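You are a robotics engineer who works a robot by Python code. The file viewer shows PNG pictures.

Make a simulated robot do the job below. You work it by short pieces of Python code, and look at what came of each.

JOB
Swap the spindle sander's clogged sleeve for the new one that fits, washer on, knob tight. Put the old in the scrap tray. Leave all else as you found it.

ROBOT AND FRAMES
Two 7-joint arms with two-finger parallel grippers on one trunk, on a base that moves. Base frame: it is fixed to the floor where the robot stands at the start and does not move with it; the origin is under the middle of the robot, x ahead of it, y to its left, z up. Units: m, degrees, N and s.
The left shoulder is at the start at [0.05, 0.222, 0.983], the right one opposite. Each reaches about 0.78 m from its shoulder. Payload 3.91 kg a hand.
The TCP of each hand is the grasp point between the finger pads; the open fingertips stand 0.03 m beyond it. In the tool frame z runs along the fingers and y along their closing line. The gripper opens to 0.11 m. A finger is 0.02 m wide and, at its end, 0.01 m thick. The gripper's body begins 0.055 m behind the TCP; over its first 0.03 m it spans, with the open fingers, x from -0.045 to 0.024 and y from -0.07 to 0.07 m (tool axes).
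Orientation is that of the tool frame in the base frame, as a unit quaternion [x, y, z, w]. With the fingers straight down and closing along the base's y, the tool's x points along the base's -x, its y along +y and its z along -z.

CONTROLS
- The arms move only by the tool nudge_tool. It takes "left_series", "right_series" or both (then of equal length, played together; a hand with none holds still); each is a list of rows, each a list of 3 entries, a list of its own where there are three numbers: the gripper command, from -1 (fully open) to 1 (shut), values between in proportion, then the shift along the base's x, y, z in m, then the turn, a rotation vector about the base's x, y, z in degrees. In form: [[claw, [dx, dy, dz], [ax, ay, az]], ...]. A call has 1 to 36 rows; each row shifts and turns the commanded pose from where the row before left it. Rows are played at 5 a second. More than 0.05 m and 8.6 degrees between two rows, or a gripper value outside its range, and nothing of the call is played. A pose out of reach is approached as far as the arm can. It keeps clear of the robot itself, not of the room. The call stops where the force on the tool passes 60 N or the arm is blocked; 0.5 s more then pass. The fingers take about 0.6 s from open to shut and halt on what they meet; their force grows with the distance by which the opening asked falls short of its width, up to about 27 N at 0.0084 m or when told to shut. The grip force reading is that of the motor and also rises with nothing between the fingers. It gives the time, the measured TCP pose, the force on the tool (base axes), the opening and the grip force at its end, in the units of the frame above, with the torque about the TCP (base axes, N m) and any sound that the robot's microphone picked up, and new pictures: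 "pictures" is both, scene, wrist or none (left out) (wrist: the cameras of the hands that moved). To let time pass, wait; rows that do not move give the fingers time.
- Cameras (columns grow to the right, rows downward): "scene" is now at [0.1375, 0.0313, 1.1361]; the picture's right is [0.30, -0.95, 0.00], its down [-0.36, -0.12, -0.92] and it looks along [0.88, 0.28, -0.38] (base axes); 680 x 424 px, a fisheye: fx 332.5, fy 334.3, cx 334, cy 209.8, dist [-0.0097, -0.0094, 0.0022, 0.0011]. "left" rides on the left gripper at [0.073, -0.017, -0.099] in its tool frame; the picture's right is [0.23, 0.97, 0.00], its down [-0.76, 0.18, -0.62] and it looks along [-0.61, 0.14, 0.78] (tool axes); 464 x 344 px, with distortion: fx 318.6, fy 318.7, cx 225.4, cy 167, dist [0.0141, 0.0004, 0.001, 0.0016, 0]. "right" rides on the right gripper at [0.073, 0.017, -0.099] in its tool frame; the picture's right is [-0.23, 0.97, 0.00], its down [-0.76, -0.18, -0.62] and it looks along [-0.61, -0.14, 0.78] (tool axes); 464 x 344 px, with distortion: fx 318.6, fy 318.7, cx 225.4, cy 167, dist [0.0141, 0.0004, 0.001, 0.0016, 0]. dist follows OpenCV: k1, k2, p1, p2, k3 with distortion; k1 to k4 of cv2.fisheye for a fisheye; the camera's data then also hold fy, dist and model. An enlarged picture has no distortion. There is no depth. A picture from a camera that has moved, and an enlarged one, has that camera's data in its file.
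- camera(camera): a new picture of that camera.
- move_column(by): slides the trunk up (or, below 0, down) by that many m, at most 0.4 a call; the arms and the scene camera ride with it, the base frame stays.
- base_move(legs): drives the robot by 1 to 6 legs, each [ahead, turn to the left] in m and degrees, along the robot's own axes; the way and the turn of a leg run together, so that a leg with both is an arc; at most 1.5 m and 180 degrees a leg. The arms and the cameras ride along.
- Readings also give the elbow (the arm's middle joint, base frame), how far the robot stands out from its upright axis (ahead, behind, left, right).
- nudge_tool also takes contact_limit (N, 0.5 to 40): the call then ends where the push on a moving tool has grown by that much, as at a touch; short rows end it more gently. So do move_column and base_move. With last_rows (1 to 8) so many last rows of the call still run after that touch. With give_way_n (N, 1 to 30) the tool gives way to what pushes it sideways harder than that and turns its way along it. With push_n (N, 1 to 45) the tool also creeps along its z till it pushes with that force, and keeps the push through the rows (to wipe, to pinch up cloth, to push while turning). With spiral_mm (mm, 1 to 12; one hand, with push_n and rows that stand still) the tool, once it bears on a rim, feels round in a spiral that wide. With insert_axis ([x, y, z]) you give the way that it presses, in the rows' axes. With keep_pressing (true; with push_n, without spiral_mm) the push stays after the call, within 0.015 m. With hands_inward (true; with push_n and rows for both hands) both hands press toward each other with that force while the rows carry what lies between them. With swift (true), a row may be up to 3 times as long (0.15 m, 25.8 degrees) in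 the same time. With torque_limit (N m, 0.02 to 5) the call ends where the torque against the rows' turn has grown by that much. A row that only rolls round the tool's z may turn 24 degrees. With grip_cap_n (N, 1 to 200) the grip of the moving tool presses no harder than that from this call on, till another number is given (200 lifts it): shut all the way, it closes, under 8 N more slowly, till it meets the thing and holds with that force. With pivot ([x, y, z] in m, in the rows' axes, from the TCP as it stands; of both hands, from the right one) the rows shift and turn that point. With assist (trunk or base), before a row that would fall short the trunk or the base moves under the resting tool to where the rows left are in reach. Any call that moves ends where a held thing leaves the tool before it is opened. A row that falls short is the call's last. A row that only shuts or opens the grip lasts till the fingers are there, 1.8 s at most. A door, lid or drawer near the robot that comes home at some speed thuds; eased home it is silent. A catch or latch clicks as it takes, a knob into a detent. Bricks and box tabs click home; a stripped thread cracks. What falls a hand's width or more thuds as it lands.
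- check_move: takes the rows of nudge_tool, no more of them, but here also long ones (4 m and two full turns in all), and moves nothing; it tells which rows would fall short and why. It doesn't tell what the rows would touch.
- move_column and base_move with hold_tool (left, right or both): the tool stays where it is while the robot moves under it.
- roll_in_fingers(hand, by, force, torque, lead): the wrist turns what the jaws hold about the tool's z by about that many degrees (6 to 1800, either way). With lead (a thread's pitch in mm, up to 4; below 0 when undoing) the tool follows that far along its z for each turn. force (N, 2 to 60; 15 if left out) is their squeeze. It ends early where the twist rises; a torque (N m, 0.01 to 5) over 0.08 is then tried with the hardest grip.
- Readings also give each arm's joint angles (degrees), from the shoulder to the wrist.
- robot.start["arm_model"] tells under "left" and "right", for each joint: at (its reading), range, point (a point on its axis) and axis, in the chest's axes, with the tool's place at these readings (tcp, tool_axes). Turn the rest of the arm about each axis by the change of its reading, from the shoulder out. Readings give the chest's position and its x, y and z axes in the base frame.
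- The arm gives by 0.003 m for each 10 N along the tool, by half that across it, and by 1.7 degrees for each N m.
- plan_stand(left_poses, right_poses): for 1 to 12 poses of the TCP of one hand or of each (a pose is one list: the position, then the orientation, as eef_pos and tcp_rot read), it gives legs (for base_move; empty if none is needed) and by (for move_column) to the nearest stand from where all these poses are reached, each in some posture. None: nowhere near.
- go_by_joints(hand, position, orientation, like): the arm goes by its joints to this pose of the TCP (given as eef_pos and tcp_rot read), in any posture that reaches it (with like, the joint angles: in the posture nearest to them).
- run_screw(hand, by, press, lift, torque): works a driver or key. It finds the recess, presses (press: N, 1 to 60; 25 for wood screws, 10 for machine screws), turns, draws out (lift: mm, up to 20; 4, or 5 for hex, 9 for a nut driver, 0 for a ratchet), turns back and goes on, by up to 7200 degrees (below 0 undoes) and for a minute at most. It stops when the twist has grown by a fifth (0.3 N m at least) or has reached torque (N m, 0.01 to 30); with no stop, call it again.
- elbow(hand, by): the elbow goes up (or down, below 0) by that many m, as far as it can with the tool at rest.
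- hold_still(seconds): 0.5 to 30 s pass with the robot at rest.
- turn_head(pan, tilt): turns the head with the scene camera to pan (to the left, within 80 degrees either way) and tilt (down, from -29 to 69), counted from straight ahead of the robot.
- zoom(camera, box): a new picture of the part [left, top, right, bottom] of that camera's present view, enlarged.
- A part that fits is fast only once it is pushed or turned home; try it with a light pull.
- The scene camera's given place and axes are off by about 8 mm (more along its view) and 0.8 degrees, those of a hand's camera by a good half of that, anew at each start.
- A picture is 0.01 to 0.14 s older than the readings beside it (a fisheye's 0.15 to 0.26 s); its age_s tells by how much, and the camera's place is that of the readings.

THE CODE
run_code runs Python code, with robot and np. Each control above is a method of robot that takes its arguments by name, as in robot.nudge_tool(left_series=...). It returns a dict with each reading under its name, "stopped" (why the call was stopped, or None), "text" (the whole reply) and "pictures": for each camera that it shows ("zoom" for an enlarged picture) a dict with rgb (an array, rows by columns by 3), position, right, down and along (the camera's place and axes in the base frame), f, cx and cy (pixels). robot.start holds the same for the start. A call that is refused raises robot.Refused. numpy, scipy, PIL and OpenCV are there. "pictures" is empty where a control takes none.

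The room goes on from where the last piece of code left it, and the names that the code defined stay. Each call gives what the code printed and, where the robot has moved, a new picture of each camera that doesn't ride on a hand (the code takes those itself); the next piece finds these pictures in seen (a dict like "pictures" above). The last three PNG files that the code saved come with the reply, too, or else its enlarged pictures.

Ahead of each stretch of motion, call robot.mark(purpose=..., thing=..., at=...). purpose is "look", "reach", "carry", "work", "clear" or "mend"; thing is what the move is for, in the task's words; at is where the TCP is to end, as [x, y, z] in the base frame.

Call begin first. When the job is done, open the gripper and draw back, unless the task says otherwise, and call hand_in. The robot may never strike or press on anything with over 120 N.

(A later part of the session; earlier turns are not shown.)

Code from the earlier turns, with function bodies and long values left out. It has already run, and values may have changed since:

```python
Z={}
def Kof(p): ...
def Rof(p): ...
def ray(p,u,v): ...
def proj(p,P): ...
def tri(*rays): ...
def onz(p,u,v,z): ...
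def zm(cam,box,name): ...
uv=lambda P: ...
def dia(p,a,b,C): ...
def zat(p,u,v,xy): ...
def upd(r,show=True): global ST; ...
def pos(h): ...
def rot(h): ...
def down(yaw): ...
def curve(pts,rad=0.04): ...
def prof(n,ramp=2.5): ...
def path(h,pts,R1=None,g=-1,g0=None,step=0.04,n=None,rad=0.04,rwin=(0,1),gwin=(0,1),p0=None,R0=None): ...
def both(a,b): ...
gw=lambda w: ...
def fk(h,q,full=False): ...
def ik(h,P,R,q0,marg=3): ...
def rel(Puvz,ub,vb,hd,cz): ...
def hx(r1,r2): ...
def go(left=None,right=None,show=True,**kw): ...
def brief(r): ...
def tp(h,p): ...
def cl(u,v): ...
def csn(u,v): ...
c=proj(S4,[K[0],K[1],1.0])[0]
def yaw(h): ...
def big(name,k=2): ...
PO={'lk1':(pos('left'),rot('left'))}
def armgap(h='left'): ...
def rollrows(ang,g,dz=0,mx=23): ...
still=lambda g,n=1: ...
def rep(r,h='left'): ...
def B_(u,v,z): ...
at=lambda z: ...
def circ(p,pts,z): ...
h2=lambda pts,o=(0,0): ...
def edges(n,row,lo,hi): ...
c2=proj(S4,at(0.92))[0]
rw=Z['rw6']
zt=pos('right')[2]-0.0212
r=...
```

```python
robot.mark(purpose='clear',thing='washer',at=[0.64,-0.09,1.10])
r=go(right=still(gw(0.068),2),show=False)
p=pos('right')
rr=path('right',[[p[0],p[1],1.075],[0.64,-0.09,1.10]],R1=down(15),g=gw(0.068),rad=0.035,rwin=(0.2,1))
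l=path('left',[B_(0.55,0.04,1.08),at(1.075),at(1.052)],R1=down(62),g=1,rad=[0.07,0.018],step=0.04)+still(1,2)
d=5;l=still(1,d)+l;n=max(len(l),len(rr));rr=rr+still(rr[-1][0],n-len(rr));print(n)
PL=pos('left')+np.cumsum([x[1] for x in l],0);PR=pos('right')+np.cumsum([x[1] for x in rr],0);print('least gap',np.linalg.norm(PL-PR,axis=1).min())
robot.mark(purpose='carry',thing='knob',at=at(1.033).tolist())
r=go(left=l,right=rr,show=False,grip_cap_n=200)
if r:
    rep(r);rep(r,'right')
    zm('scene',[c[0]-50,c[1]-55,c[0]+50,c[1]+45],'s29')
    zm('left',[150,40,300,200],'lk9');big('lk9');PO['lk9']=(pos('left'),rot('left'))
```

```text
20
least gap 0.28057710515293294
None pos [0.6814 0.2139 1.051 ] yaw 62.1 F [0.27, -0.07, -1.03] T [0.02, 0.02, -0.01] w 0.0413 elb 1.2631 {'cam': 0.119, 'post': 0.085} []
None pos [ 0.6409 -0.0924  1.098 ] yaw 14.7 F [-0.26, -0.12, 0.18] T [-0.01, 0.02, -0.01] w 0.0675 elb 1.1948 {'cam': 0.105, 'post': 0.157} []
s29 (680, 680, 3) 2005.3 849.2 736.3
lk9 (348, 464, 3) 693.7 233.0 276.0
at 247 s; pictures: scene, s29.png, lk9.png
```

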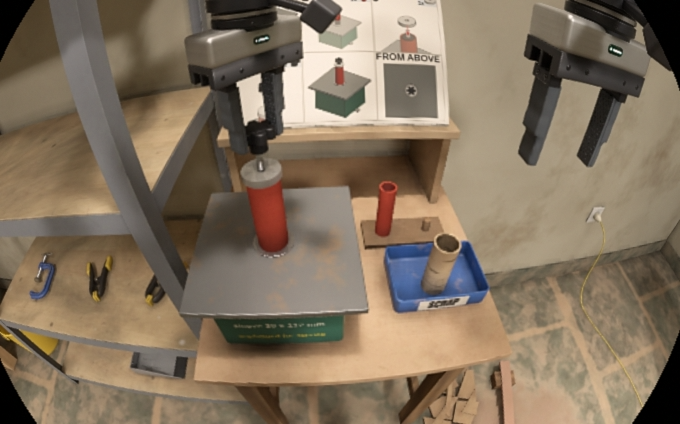

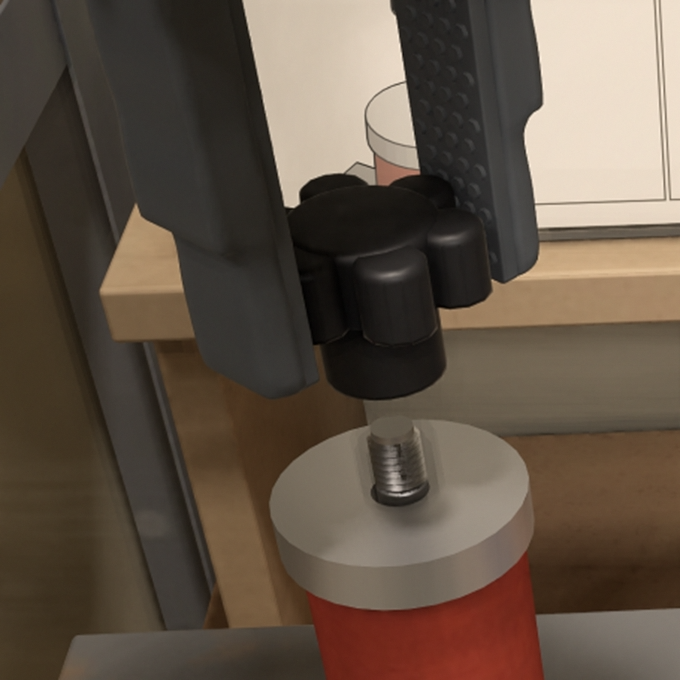

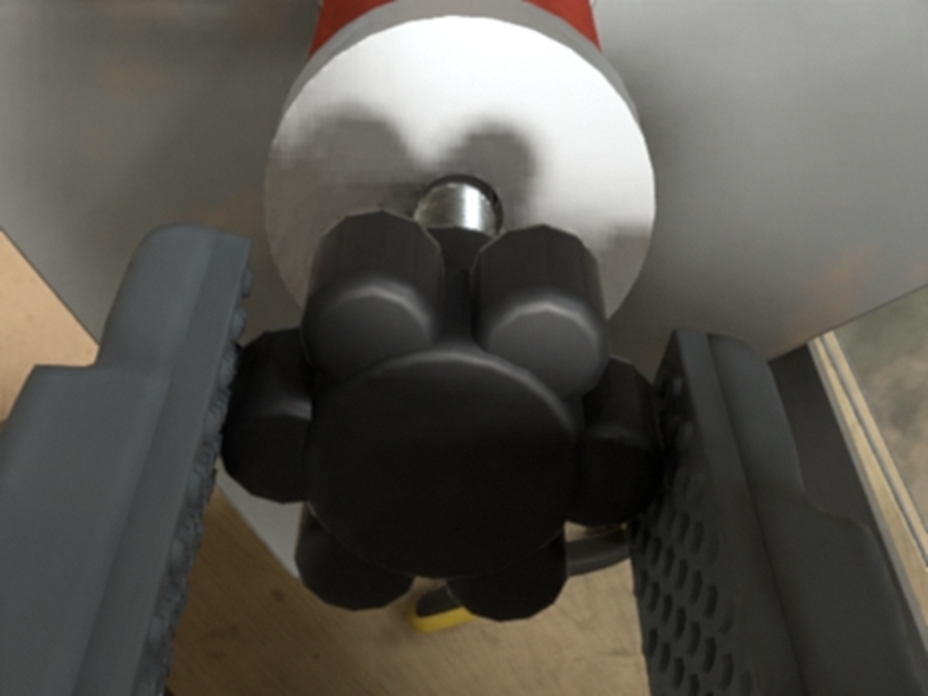

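```python
rv=np.degrees((down(62)*rot('left').inv()).as_rotvec());print(rv)
rows=[[1,[-0.0008,0.0004,-0.004],[float(rv[0]),float(rv[1]),0]],[1,[0,0,-0.004],[0,0,0]]]+[[1,[0,0,-0.002],[0,0,0]]]*4+[[1,[0,0,-0.001],[0,0,0]]]*8
r=go(left=rows,show=False,contact_limit=4);rep(r)
zm('scene',[c[0]-50,c[1]-50,c[0]+50,c[1]+50],'s30')
zm('left',[150,40,300,200],'lk10');big('lk10')
```

```text
[-0.03919129 -0.15718767 -0.10432136]
stopped in row 12 (left hand): the force on the tool changed by as much as was asked; the commanded pose now lies on the row's line, as far along as the tool got pos [0.6799 0.2136 1.0321] yaw 62.0 F [0.6, 0.1, -0.2] T [0.02, 0.0, 0.02] w 0.0413 elb 1.2612 {'cam': 0.119, 'post': 0.083} []
s30 (680, 680, 3) 2015.9 850.1 706.0
lk10 (348, 464, 3) 693.7 233.0 276.0
at 250 s; pictures: scene, s30.png, lk10.png
```

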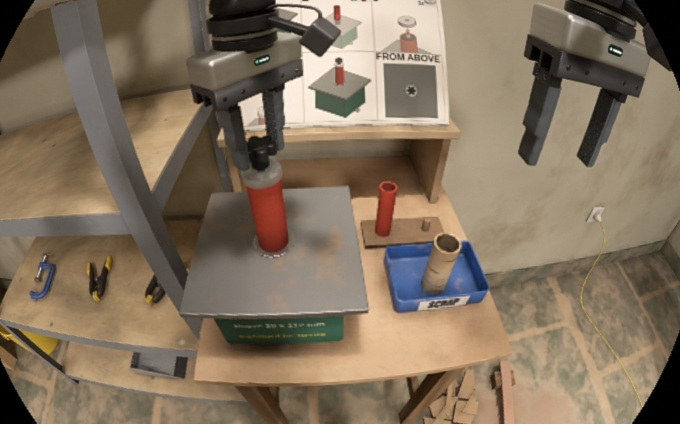

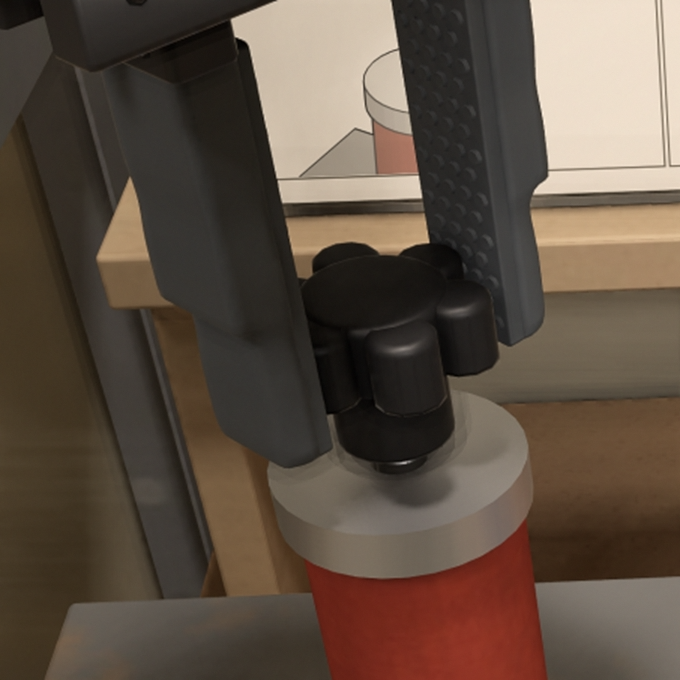

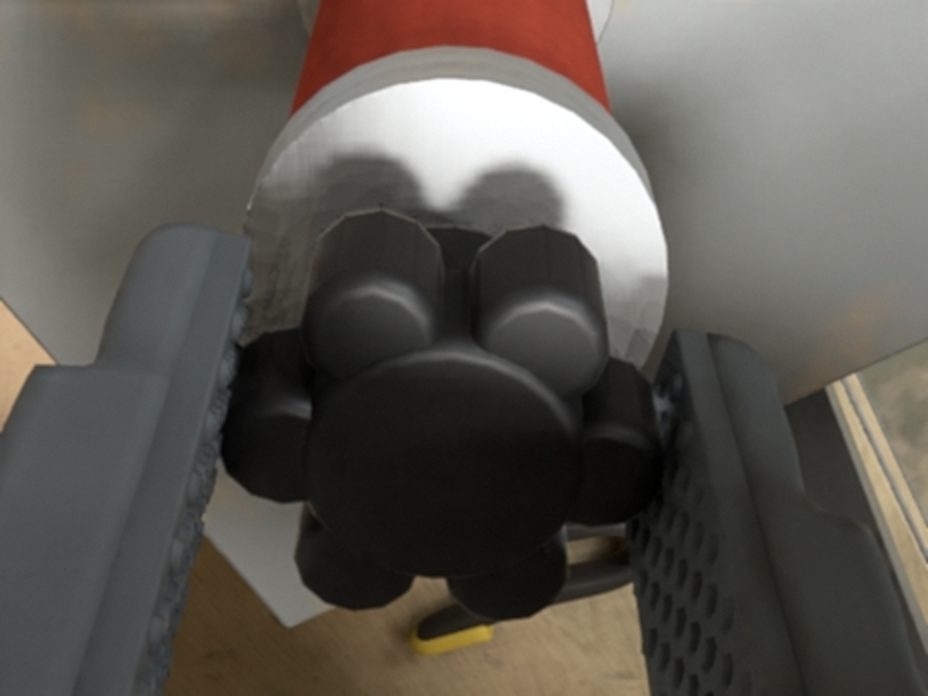

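```python
robot.mark(purpose='work',thing='knob',at=at(1.0245).tolist())
rows=[[1,[0,0,-0.0008],[0,0,-3]]]+rollrows(-237,1,-0.001,mx=12)+still(1,2)
r=go(left=rows,show=False,torque_limit=0.3);rep(r)
zm('scene',[c[0]-50,c[1]-50,c[0]+50,c[1]+50],'s31')
zm('left',[150,40,300,200],'lk11');big('lk11')
```

```text
None pos [0.681  0.2145 1.0304] yaw -177.9 F [4.45, 0.01, -1.83] T [0.03, -0.16, 0.04] w 0.0413 elb 1.1731 {'cam': 0.119, 'post': 0.058} []
s31 (680, 680, 3) 2015.9 850.1 706.0
lk11 (348, 464, 3) 693.7 233.0 276.0
at 255 s; pictures: scene, s31.png, lk11.png
```

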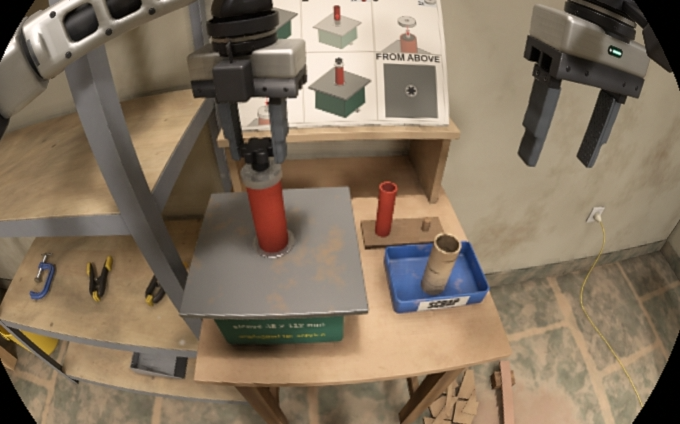

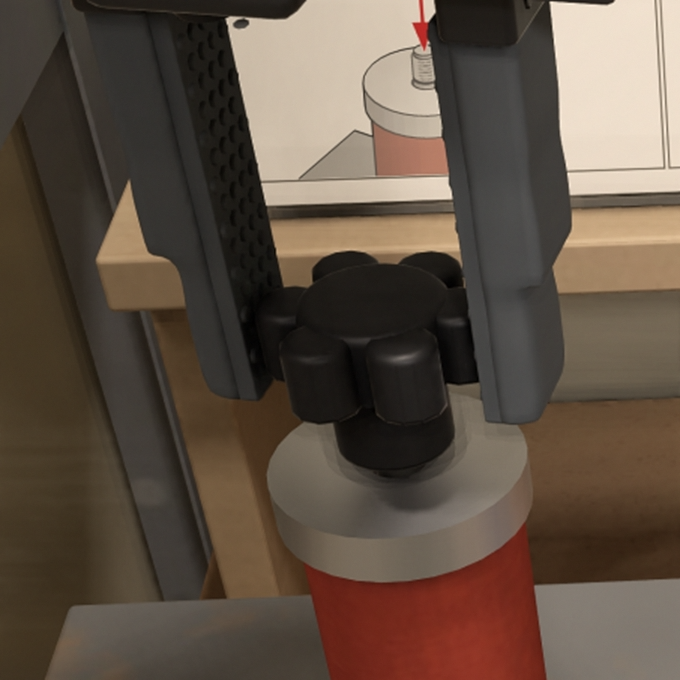

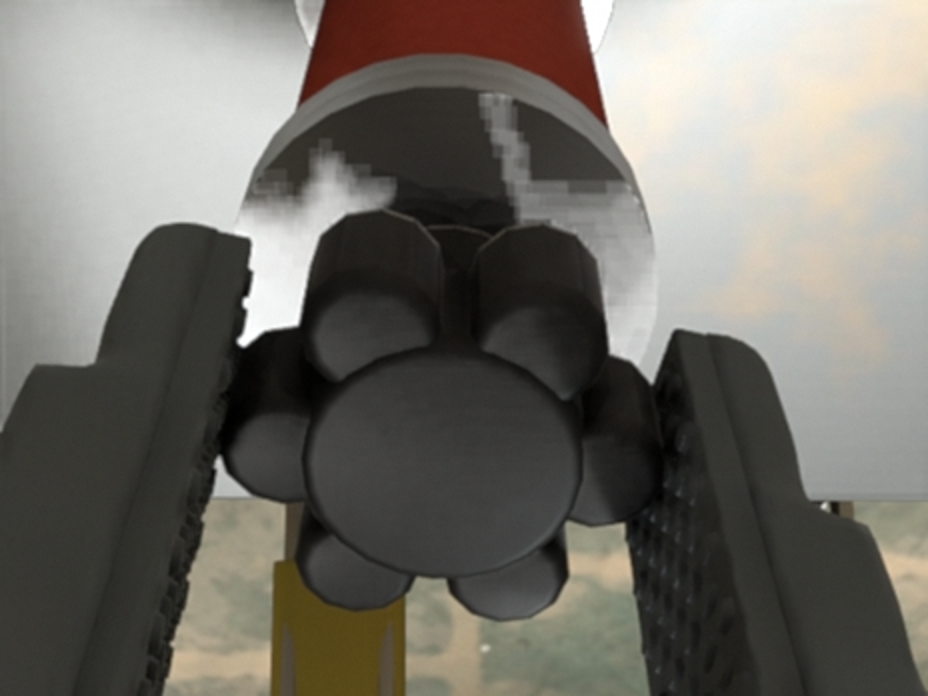

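```python
def stroke(y0,ang,mx=16,dxy=(0,0),tl=0.3):
    g=gw(0.058)
    rows=[[g,[dxy[0],dxy[1],0],[0,0,0]]]+rollrows(y0-yaw('left'),g)+still(1,2)
    r=go(left=rows,show=False);rep(r)
    if r['stopped'] or r['left_grip_width']>0.0395: return False
    r=go(left=rollrows(-ang,1,-0.0015*ang/360,mx=mx)+still(1,2),show=False,torque_limit=tl);rep(r)
    return r['stopped'] is None and r['left_grip_width']<0.0395
ok=stroke(99.5,240,dxy=(0.0007,0))
if ok: ok=stroke(99.5,240)
zm('scene',[c[0]-50,c[1]-50,c[0]+50,c[1]+50],'s32')
zm('left',[150,40,300,200],'lk12');big('lk12')
```

```text
None pos [0.6805 0.2129 1.0314] yaw 99.7 F [2.81, 0.08, 0.3] T [0.0, 0.01, -0.06] w 0.0381 elb 1.2649 {'cam': 0.118, 'post': 0.085} []
None pos [0.6815 0.2159 1.0297] yaw -140.5 F [3.85, 2.48, 1.01] T [-0.03, 0.11, 0.04] w 0.0381 elb 1.1742 {'cam': 0.116, 'post': 0.057} []
None pos [0.6802 0.2141 1.0308] yaw 99.7 F [0.62, 0.43, 0.27] T [-0.02, -0.06, -0.05] w 0.0381 elb 1.2523 {'cam': 0.117, 'post': 0.08} []
None pos [0.6821 0.2146 1.0302] yaw -140.4 F [1.57, 1.89, -0.55] T [-0.01, 0.03, 0.05] w 0.0381 elb 1.1718 {'cam': 0.116, 'post': 0.057} []
s32 (680, 680, 3) 2015.9 850.1 706.0
lk12 (348, 464, 3) 693.7 233.0 276.0
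at 272 s; pictures: scene, s32.png, lk12.png
```

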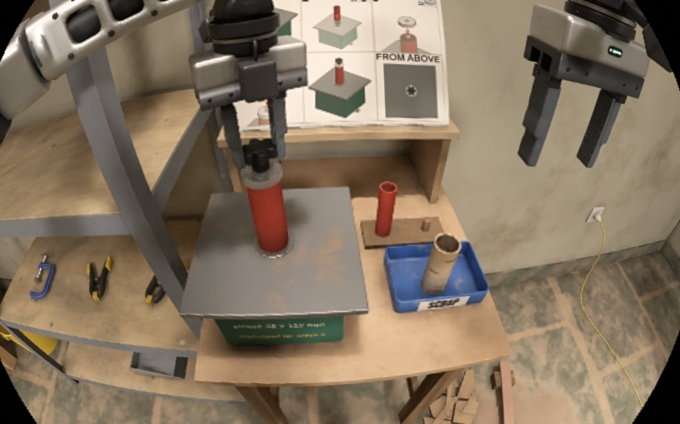

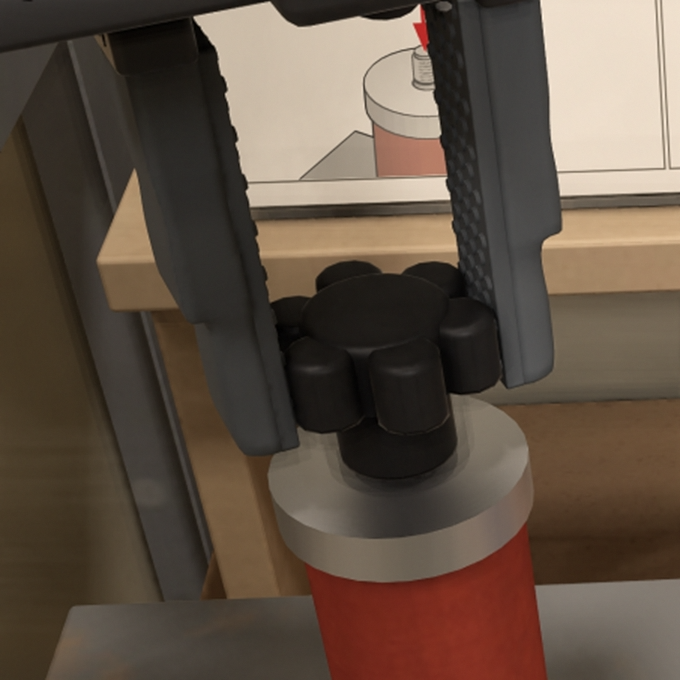

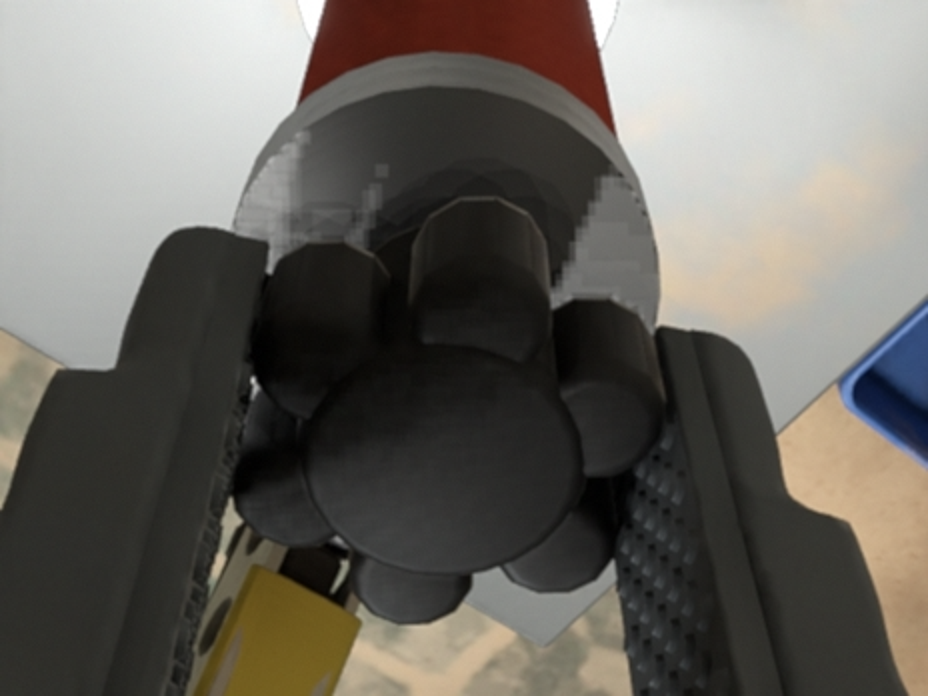

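```python
def stroke(y0,ang,mx=16,d=(0,0,0),tl=0.3):
    g=gw(0.058)
    rows=[[g,[0,0,0],[0,0,0]]]+rollrows(y0-yaw('left'),g,d[2]);rows[0][1]=[d[0],d[1],0]
    r=go(left=rows+still(1,2),show=False);rep(r)
    if r['stopped'] or r['left_grip_width']>0.0395: return False
    r=go(left=rollrows(-ang,1,-0.0015*ang/360,mx=mx)+still(1,2),show=False,torque_limit=tl);rep(r)
    return r['stopped'] is None and r['left_grip_width']<0.0395
ok=stroke(99.5,240,d=(0.0003,0.0002,-0.002))
if ok: ok=stroke(99.5,240,mx=14)
zm('scene',[c[0]-50,c[1]-50,c[0]+50,c[1]+50],'s33')
zm('left',[150,40,300,200],'lk13');big('lk13')
```

```text
None pos [0.6805 0.2132 1.0264] yaw 99.7 F [-0.33, 0.09, -0.15] T [0.01, 0.03, 0.0] w 0.0381 elb 1.2471 {'cam': 0.119, 'post': 0.079} []
None pos [0.6803 0.2159 1.0247] yaw -140.7 F [1.36, 2.65, -0.16] T [-0.01, 0.02, 0.01] w 0.0381 elb 1.1701 {'cam': 0.118, 'post': 0.057} []
None pos [0.682  0.2125 1.0236] yaw 99.5 F [0.08, 0.67, 0.31] T [-0.07, 0.01, 0.01] w 0.0381 elb 1.2483 {'cam': 0.12, 'post': 0.079} []
None pos [0.682  0.2156 1.0234] yaw -140.5 F [3.39, 2.76, 0.07] T [0.03, 0.05, 0.07] w 0.0381 elb 1.1674 {'cam': 0.116, 'post': 0.054} []
s33 (680, 680, 3) 2015.9 850.1 706.0
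lk13 (348, 464, 3) 693.7 233.0 276.0
at 289 s; pictures: scene, s33.png, lk13.png
```

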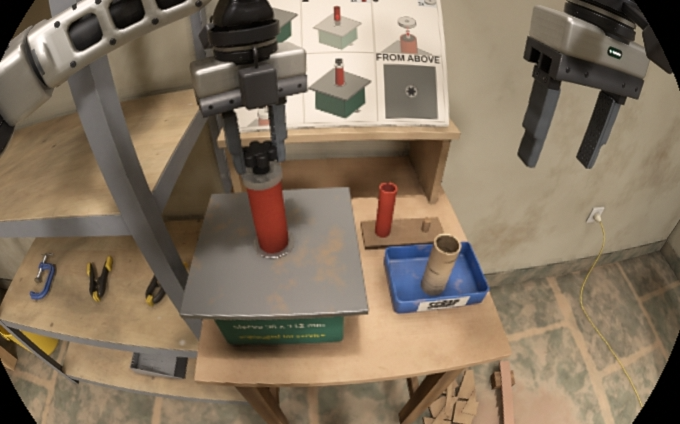

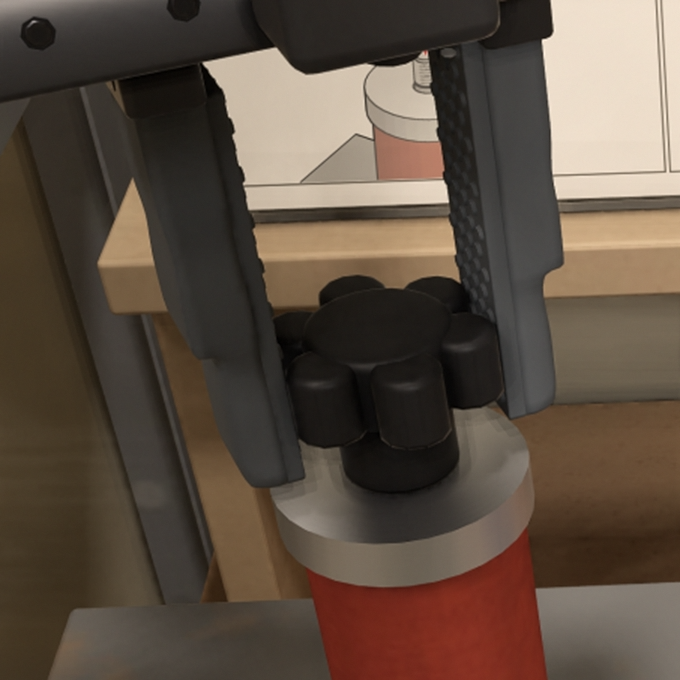

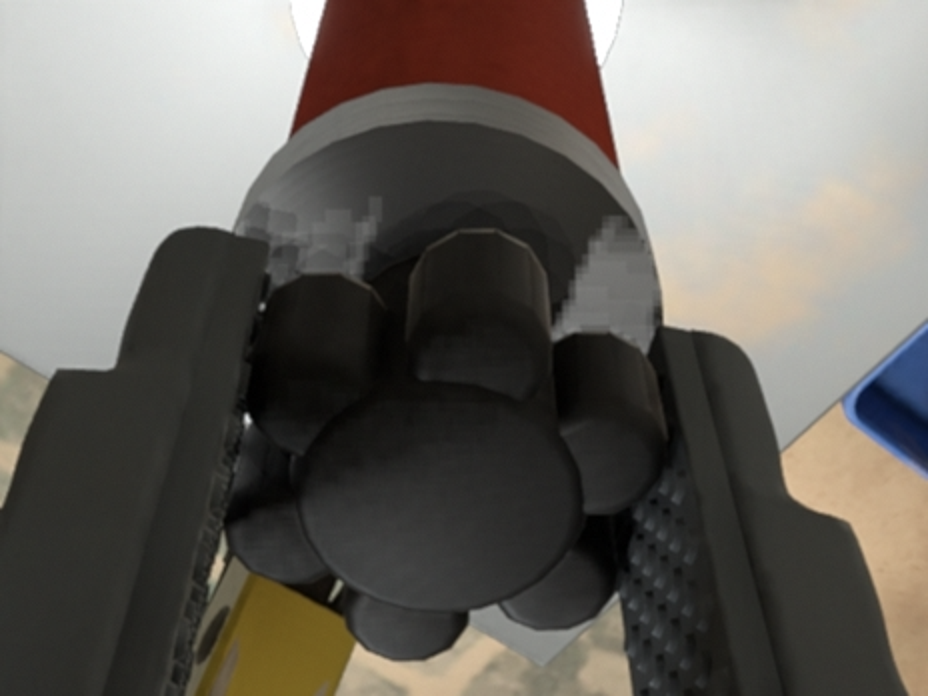

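```python
ok=stroke(99.5,240,mx=8,tl=0.3)
zm('scene',[c[0]-50,c[1]-50,c[0]+50,c[1]+50],'s34')
zm('left',[150,40,300,200],'lk14');big('lk14')
```

```text
None pos [0.6806 0.2145 1.0226] yaw 99.7 F [1.17, -0.05, 0.09] T [0.03, 0.01, 0.02] w 0.0381 elb 1.241 {'cam': 0.119, 'post': 0.074} []
None pos [0.6804 0.2153 1.0229] yaw -140.2 F [1.93, 1.39, -0.04] T [0.03, 0.01, 0.11] w 0.0381 elb 1.1601 {'cam': 0.114, 'post': 0.054} []
s34 (680, 680, 3) 2015.9 850.1 706.0
lk14 (348, 464, 3) 693.7 233.0 276.0
at 300 s; pictures: scene, s34.png, lk14.png
```

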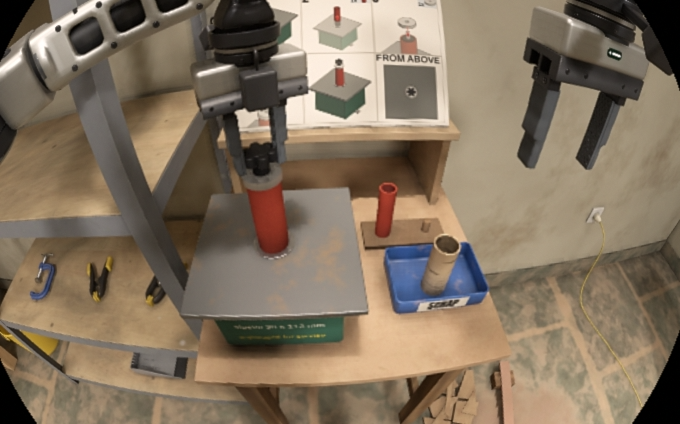

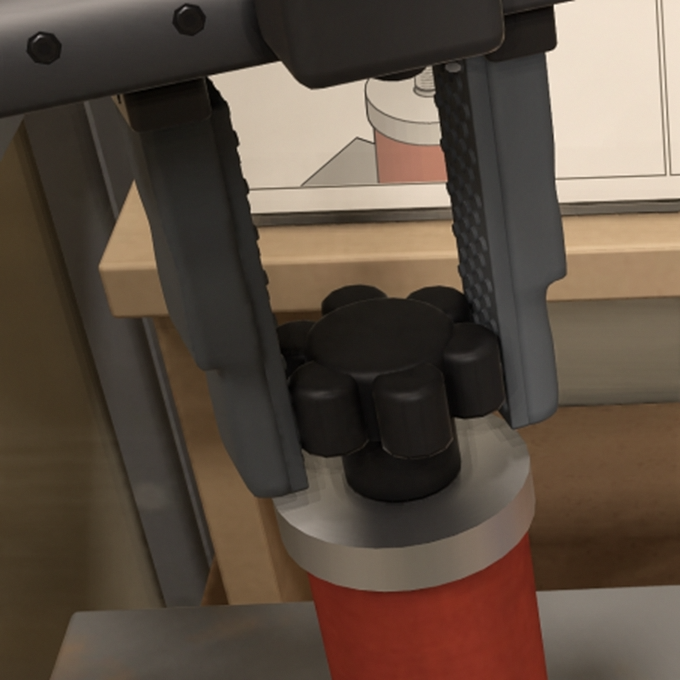

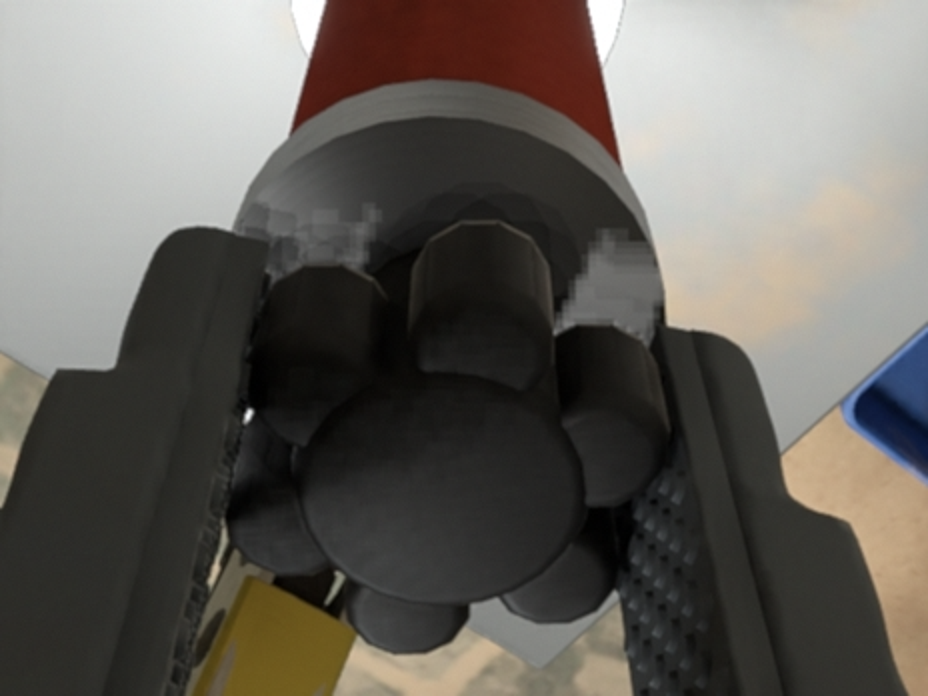

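```python
r=go(left=[[1,[0,0,-0.00001],[0,0,-2]]]*30+still(1,2),show=True,torque_limit=0.6);rep(r)
zm('left',[150,40,300,200],'lk15');big('lk15')
```

```text
time_s: 304.6
left_eef_pos: [0.6802, 0.2149, 1.0229]
left_tcp_rot: [0.988, 0.157, 0.001, -0.003]
left_contact_force: [0.8, 0.2, 0.4]
left_ft_torque: [0.33, 0.23, -0.01]
left_grip_width: 0.0381
left_grasp_force: 27.2
left_joint angles: [105.0, 18.2, -86.3, 82.8, 102.9, -100.1, -112.5]
left_elbow: [0.4844, 0.4189, 1.1584]
right_eef_pos: [0.641, -0.0923, 1.0979]
right_tcp_rot: [-0.128, 0.992, -0.001, 0.0]
right_contact_force: [-0.3, 0.8, -0.9]
right_ft_torque: [0.0, -0.04, 0.03]
right_grip_width: 0.0675
right_grasp_force: 0.0
right_joint angles: [130.1, 57.8, -95.0, 114.2, -58.0, 107.2, -117.7]
right_elbow: [0.5598, -0.3519, 1.1939]
left joints allow a turn about the tool's z of: [60.0, -310.0]
stopped in row 12 (left hand): the torque grew by the amount asked; the commanded pose is now the measured one
stopped: stopped in row 12 (left hand): the torque grew by the amount asked; the commanded pose is now the measured one
stopped in row 12 (left hand): the torque grew by the amount asked; the commanded pose is now the measured one pos [0.6802 0.2149 1.0229] yaw -161.9 F [0.8, 0.2, 0.4] T [0.33, 0.23, -0.01] w 0.0381 elb 1.1584 {'cam': 0.117, 'post': 0.054} []
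lk15 (348, 464, 3) 693.7 233.0 276.0
at 305 s; pictures: scene, lk15.png
```

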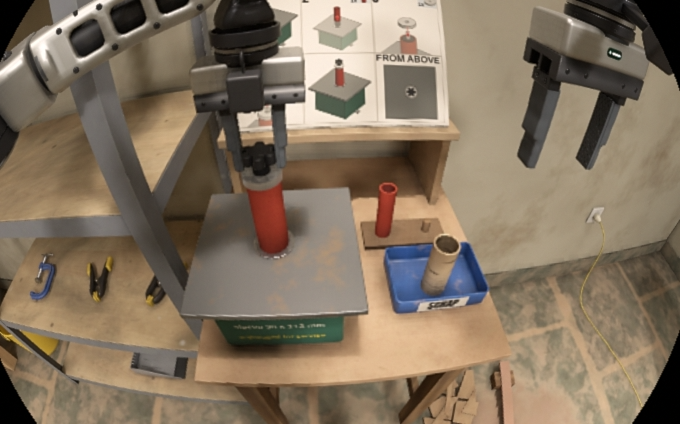

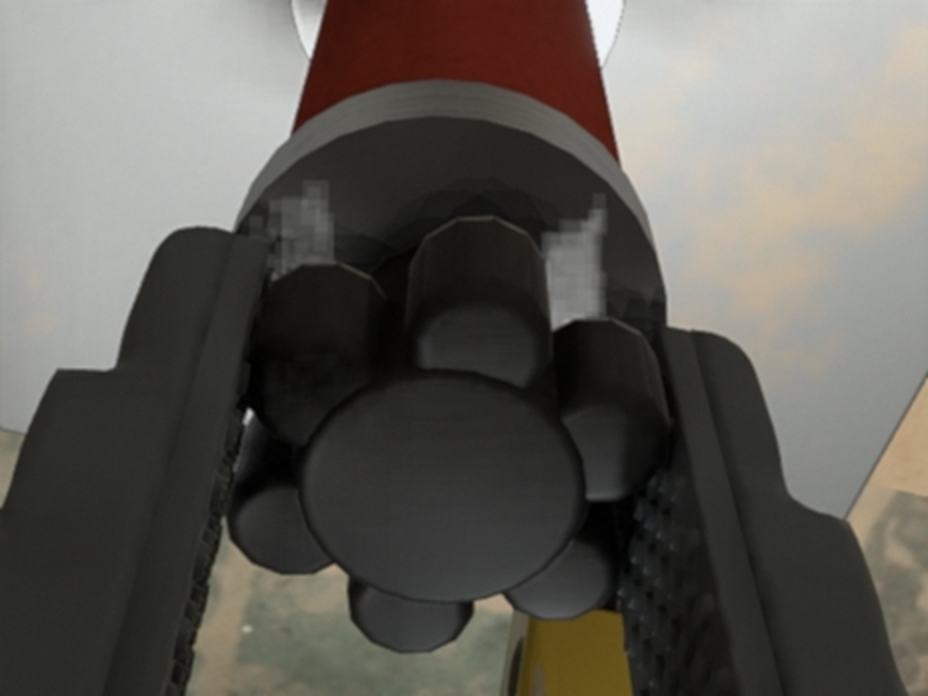

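```python
y1=yaw('left')
r=go(left=[[1,[0,0,0],[0,0,-1]]]*9+still(1,2),show=False,torque_limit=0.8);rep(r);print('turned',yaw('left')-y1)
zm('left',[150,40,300,200],'lk16');big('lk16')
```

```text
stopped in row 5 (left hand): the torque grew by the amount asked; the commanded pose is now the measured one pos [0.6802 0.2149 1.0229] yaw -164.0 F [0.1, 0.4, 0.1] T [0.07, -0.24, 0.07] w 0.0381 elb 1.1602 {'cam': 0.116, 'post': 0.054} []
turned -2.073474369387469
lk16 (348, 464, 3) 693.7 233.0 276.0
at 306 s; pictures: scene, lk16.png
```

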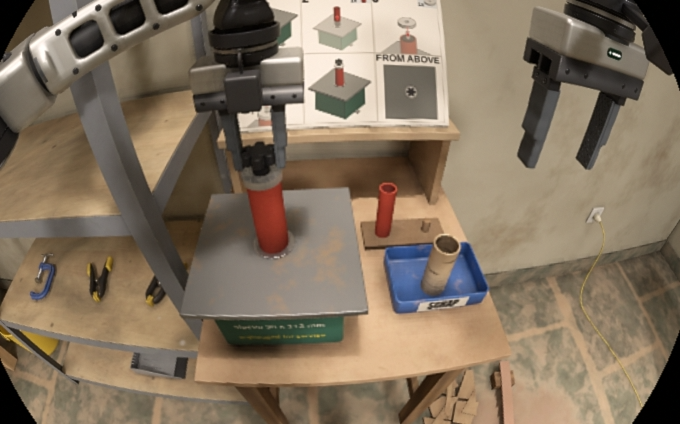

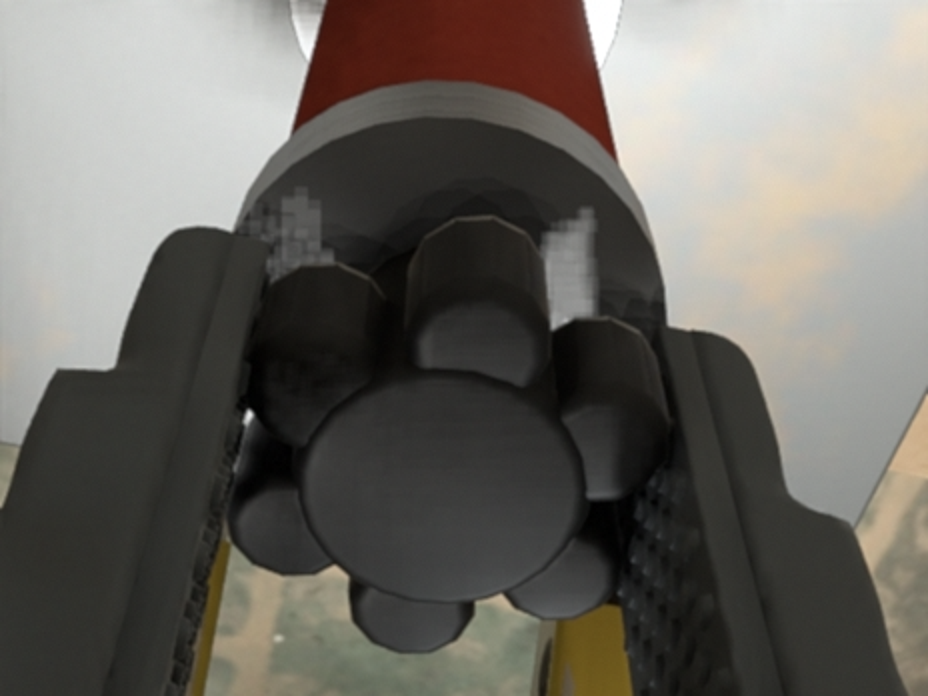

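```python
E=B_(0.52,0.10,1.10)
robot.mark(purpose='clear',thing='knob',at=E.tolist())
p=pos('left')
l=still(gw(0.07),2)+path('left',[[p[0],p[1],1.095],B_(0.60,0.03,1.10),E],g=-1,g0=gw(0.07),gwin=(0.3,1),rad=[0.035,0.05],step=0.035)+still(-1,2)
rr=still(gw(0.068),2)+still(-1,len(l)-2)
r=go(left=l,right=rr,pictures='scene')
if r:
    zm('scene',[c2[0]-65,c2[1]-70,c2[0]+65,c2[1]+60],'fin1')
    zm('scene',[350,165,505,320],'fin2')
    zm('scene',[c[0]-50,c[1]-50,c[0]+50,c[1]+50],'fin3')
```

```text
time_s: 309.7
left_eef_pos: [0.4706, 0.2436, 1.1]
left_tcp_rot: [0.99, 0.14, 0.004, -0.001]
left_contact_force: [-0.5, -0.4, 0.5]
left_mean force: [-0.03, -0.36, -0.38]
left_ft_torque: [-0.02, -0.01, 0.0]
left_grip_width: 0.1081
left_grasp_force: 0.1
left_joint angles: [122.8, 43.1, -77.7, 123.4, 129.8, -103.6, -92.8]
left_elbow: [0.3648, 0.5012, 1.2081]
right_eef_pos: [0.641, -0.0925, 1.0979]
right_tcp_rot: [-0.128, 0.992, -0.001, -0.001]
right_contact_force: [-1.0, 0.0, 0.1]
right_mean force: [-0.14, -0.22, 0.2]
right_ft_torque: [0.0, 0.01, 0.0]
right_grip_width: 0.1093
right_grasp_force: 0.1
right_joint angles: [130.2, 57.7, -94.9, 114.1, -57.9, 107.3, -117.7]
right_elbow: [0.5626, -0.3528, 1.1957]
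left joints allow a turn about the tool's z of: [80.0, -290.0]
right joints allow a turn about the tool's z of: [310.0, -60.0]
stopped: None
fin1 (680, 680, 3) 1607.2 697.1 388.3
fin2 (680, 680, 3) 1247.6 -60.4 195.5
fin3 (680, 680, 3) 2015.9 850.1 706.0
at 310 s; pictures: scene, fin1.png, fin2.png, fin3.png
```

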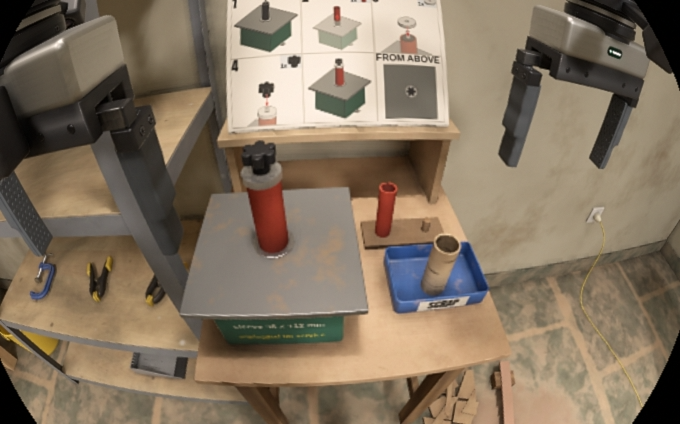

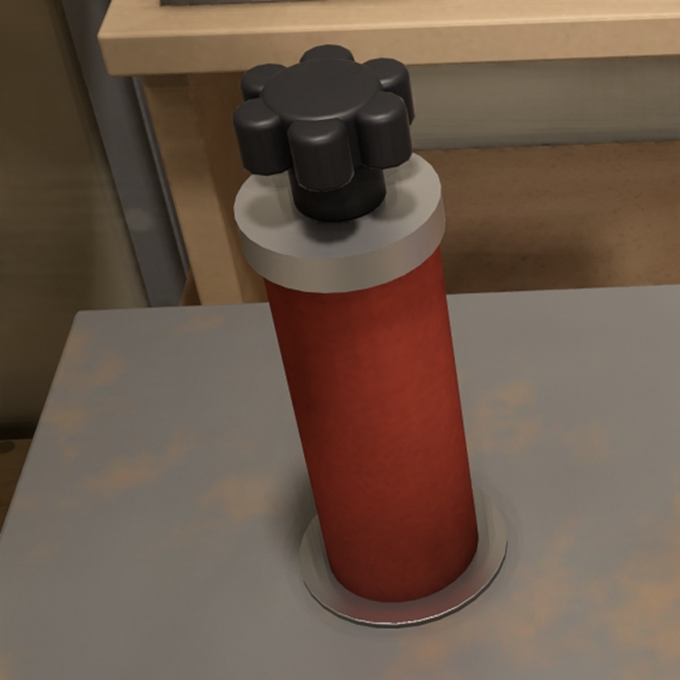

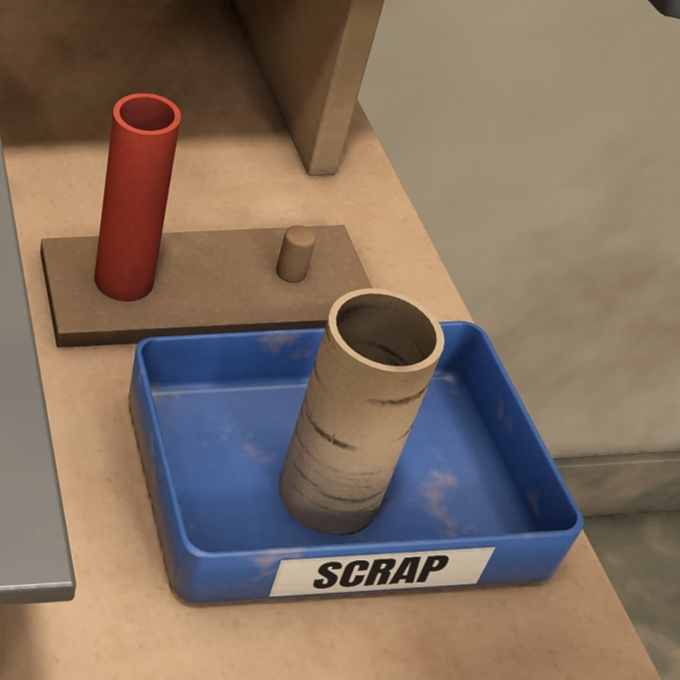

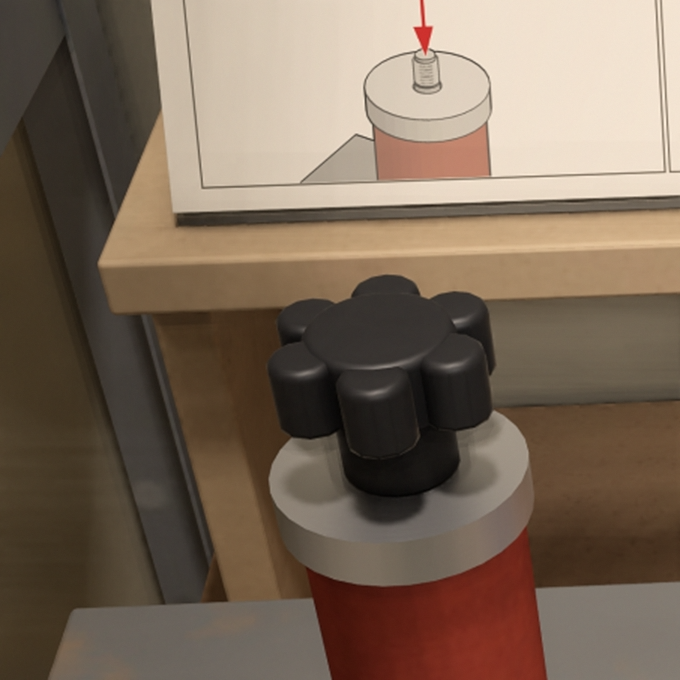

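Request:
hand_in()

```text
Handed in.
```

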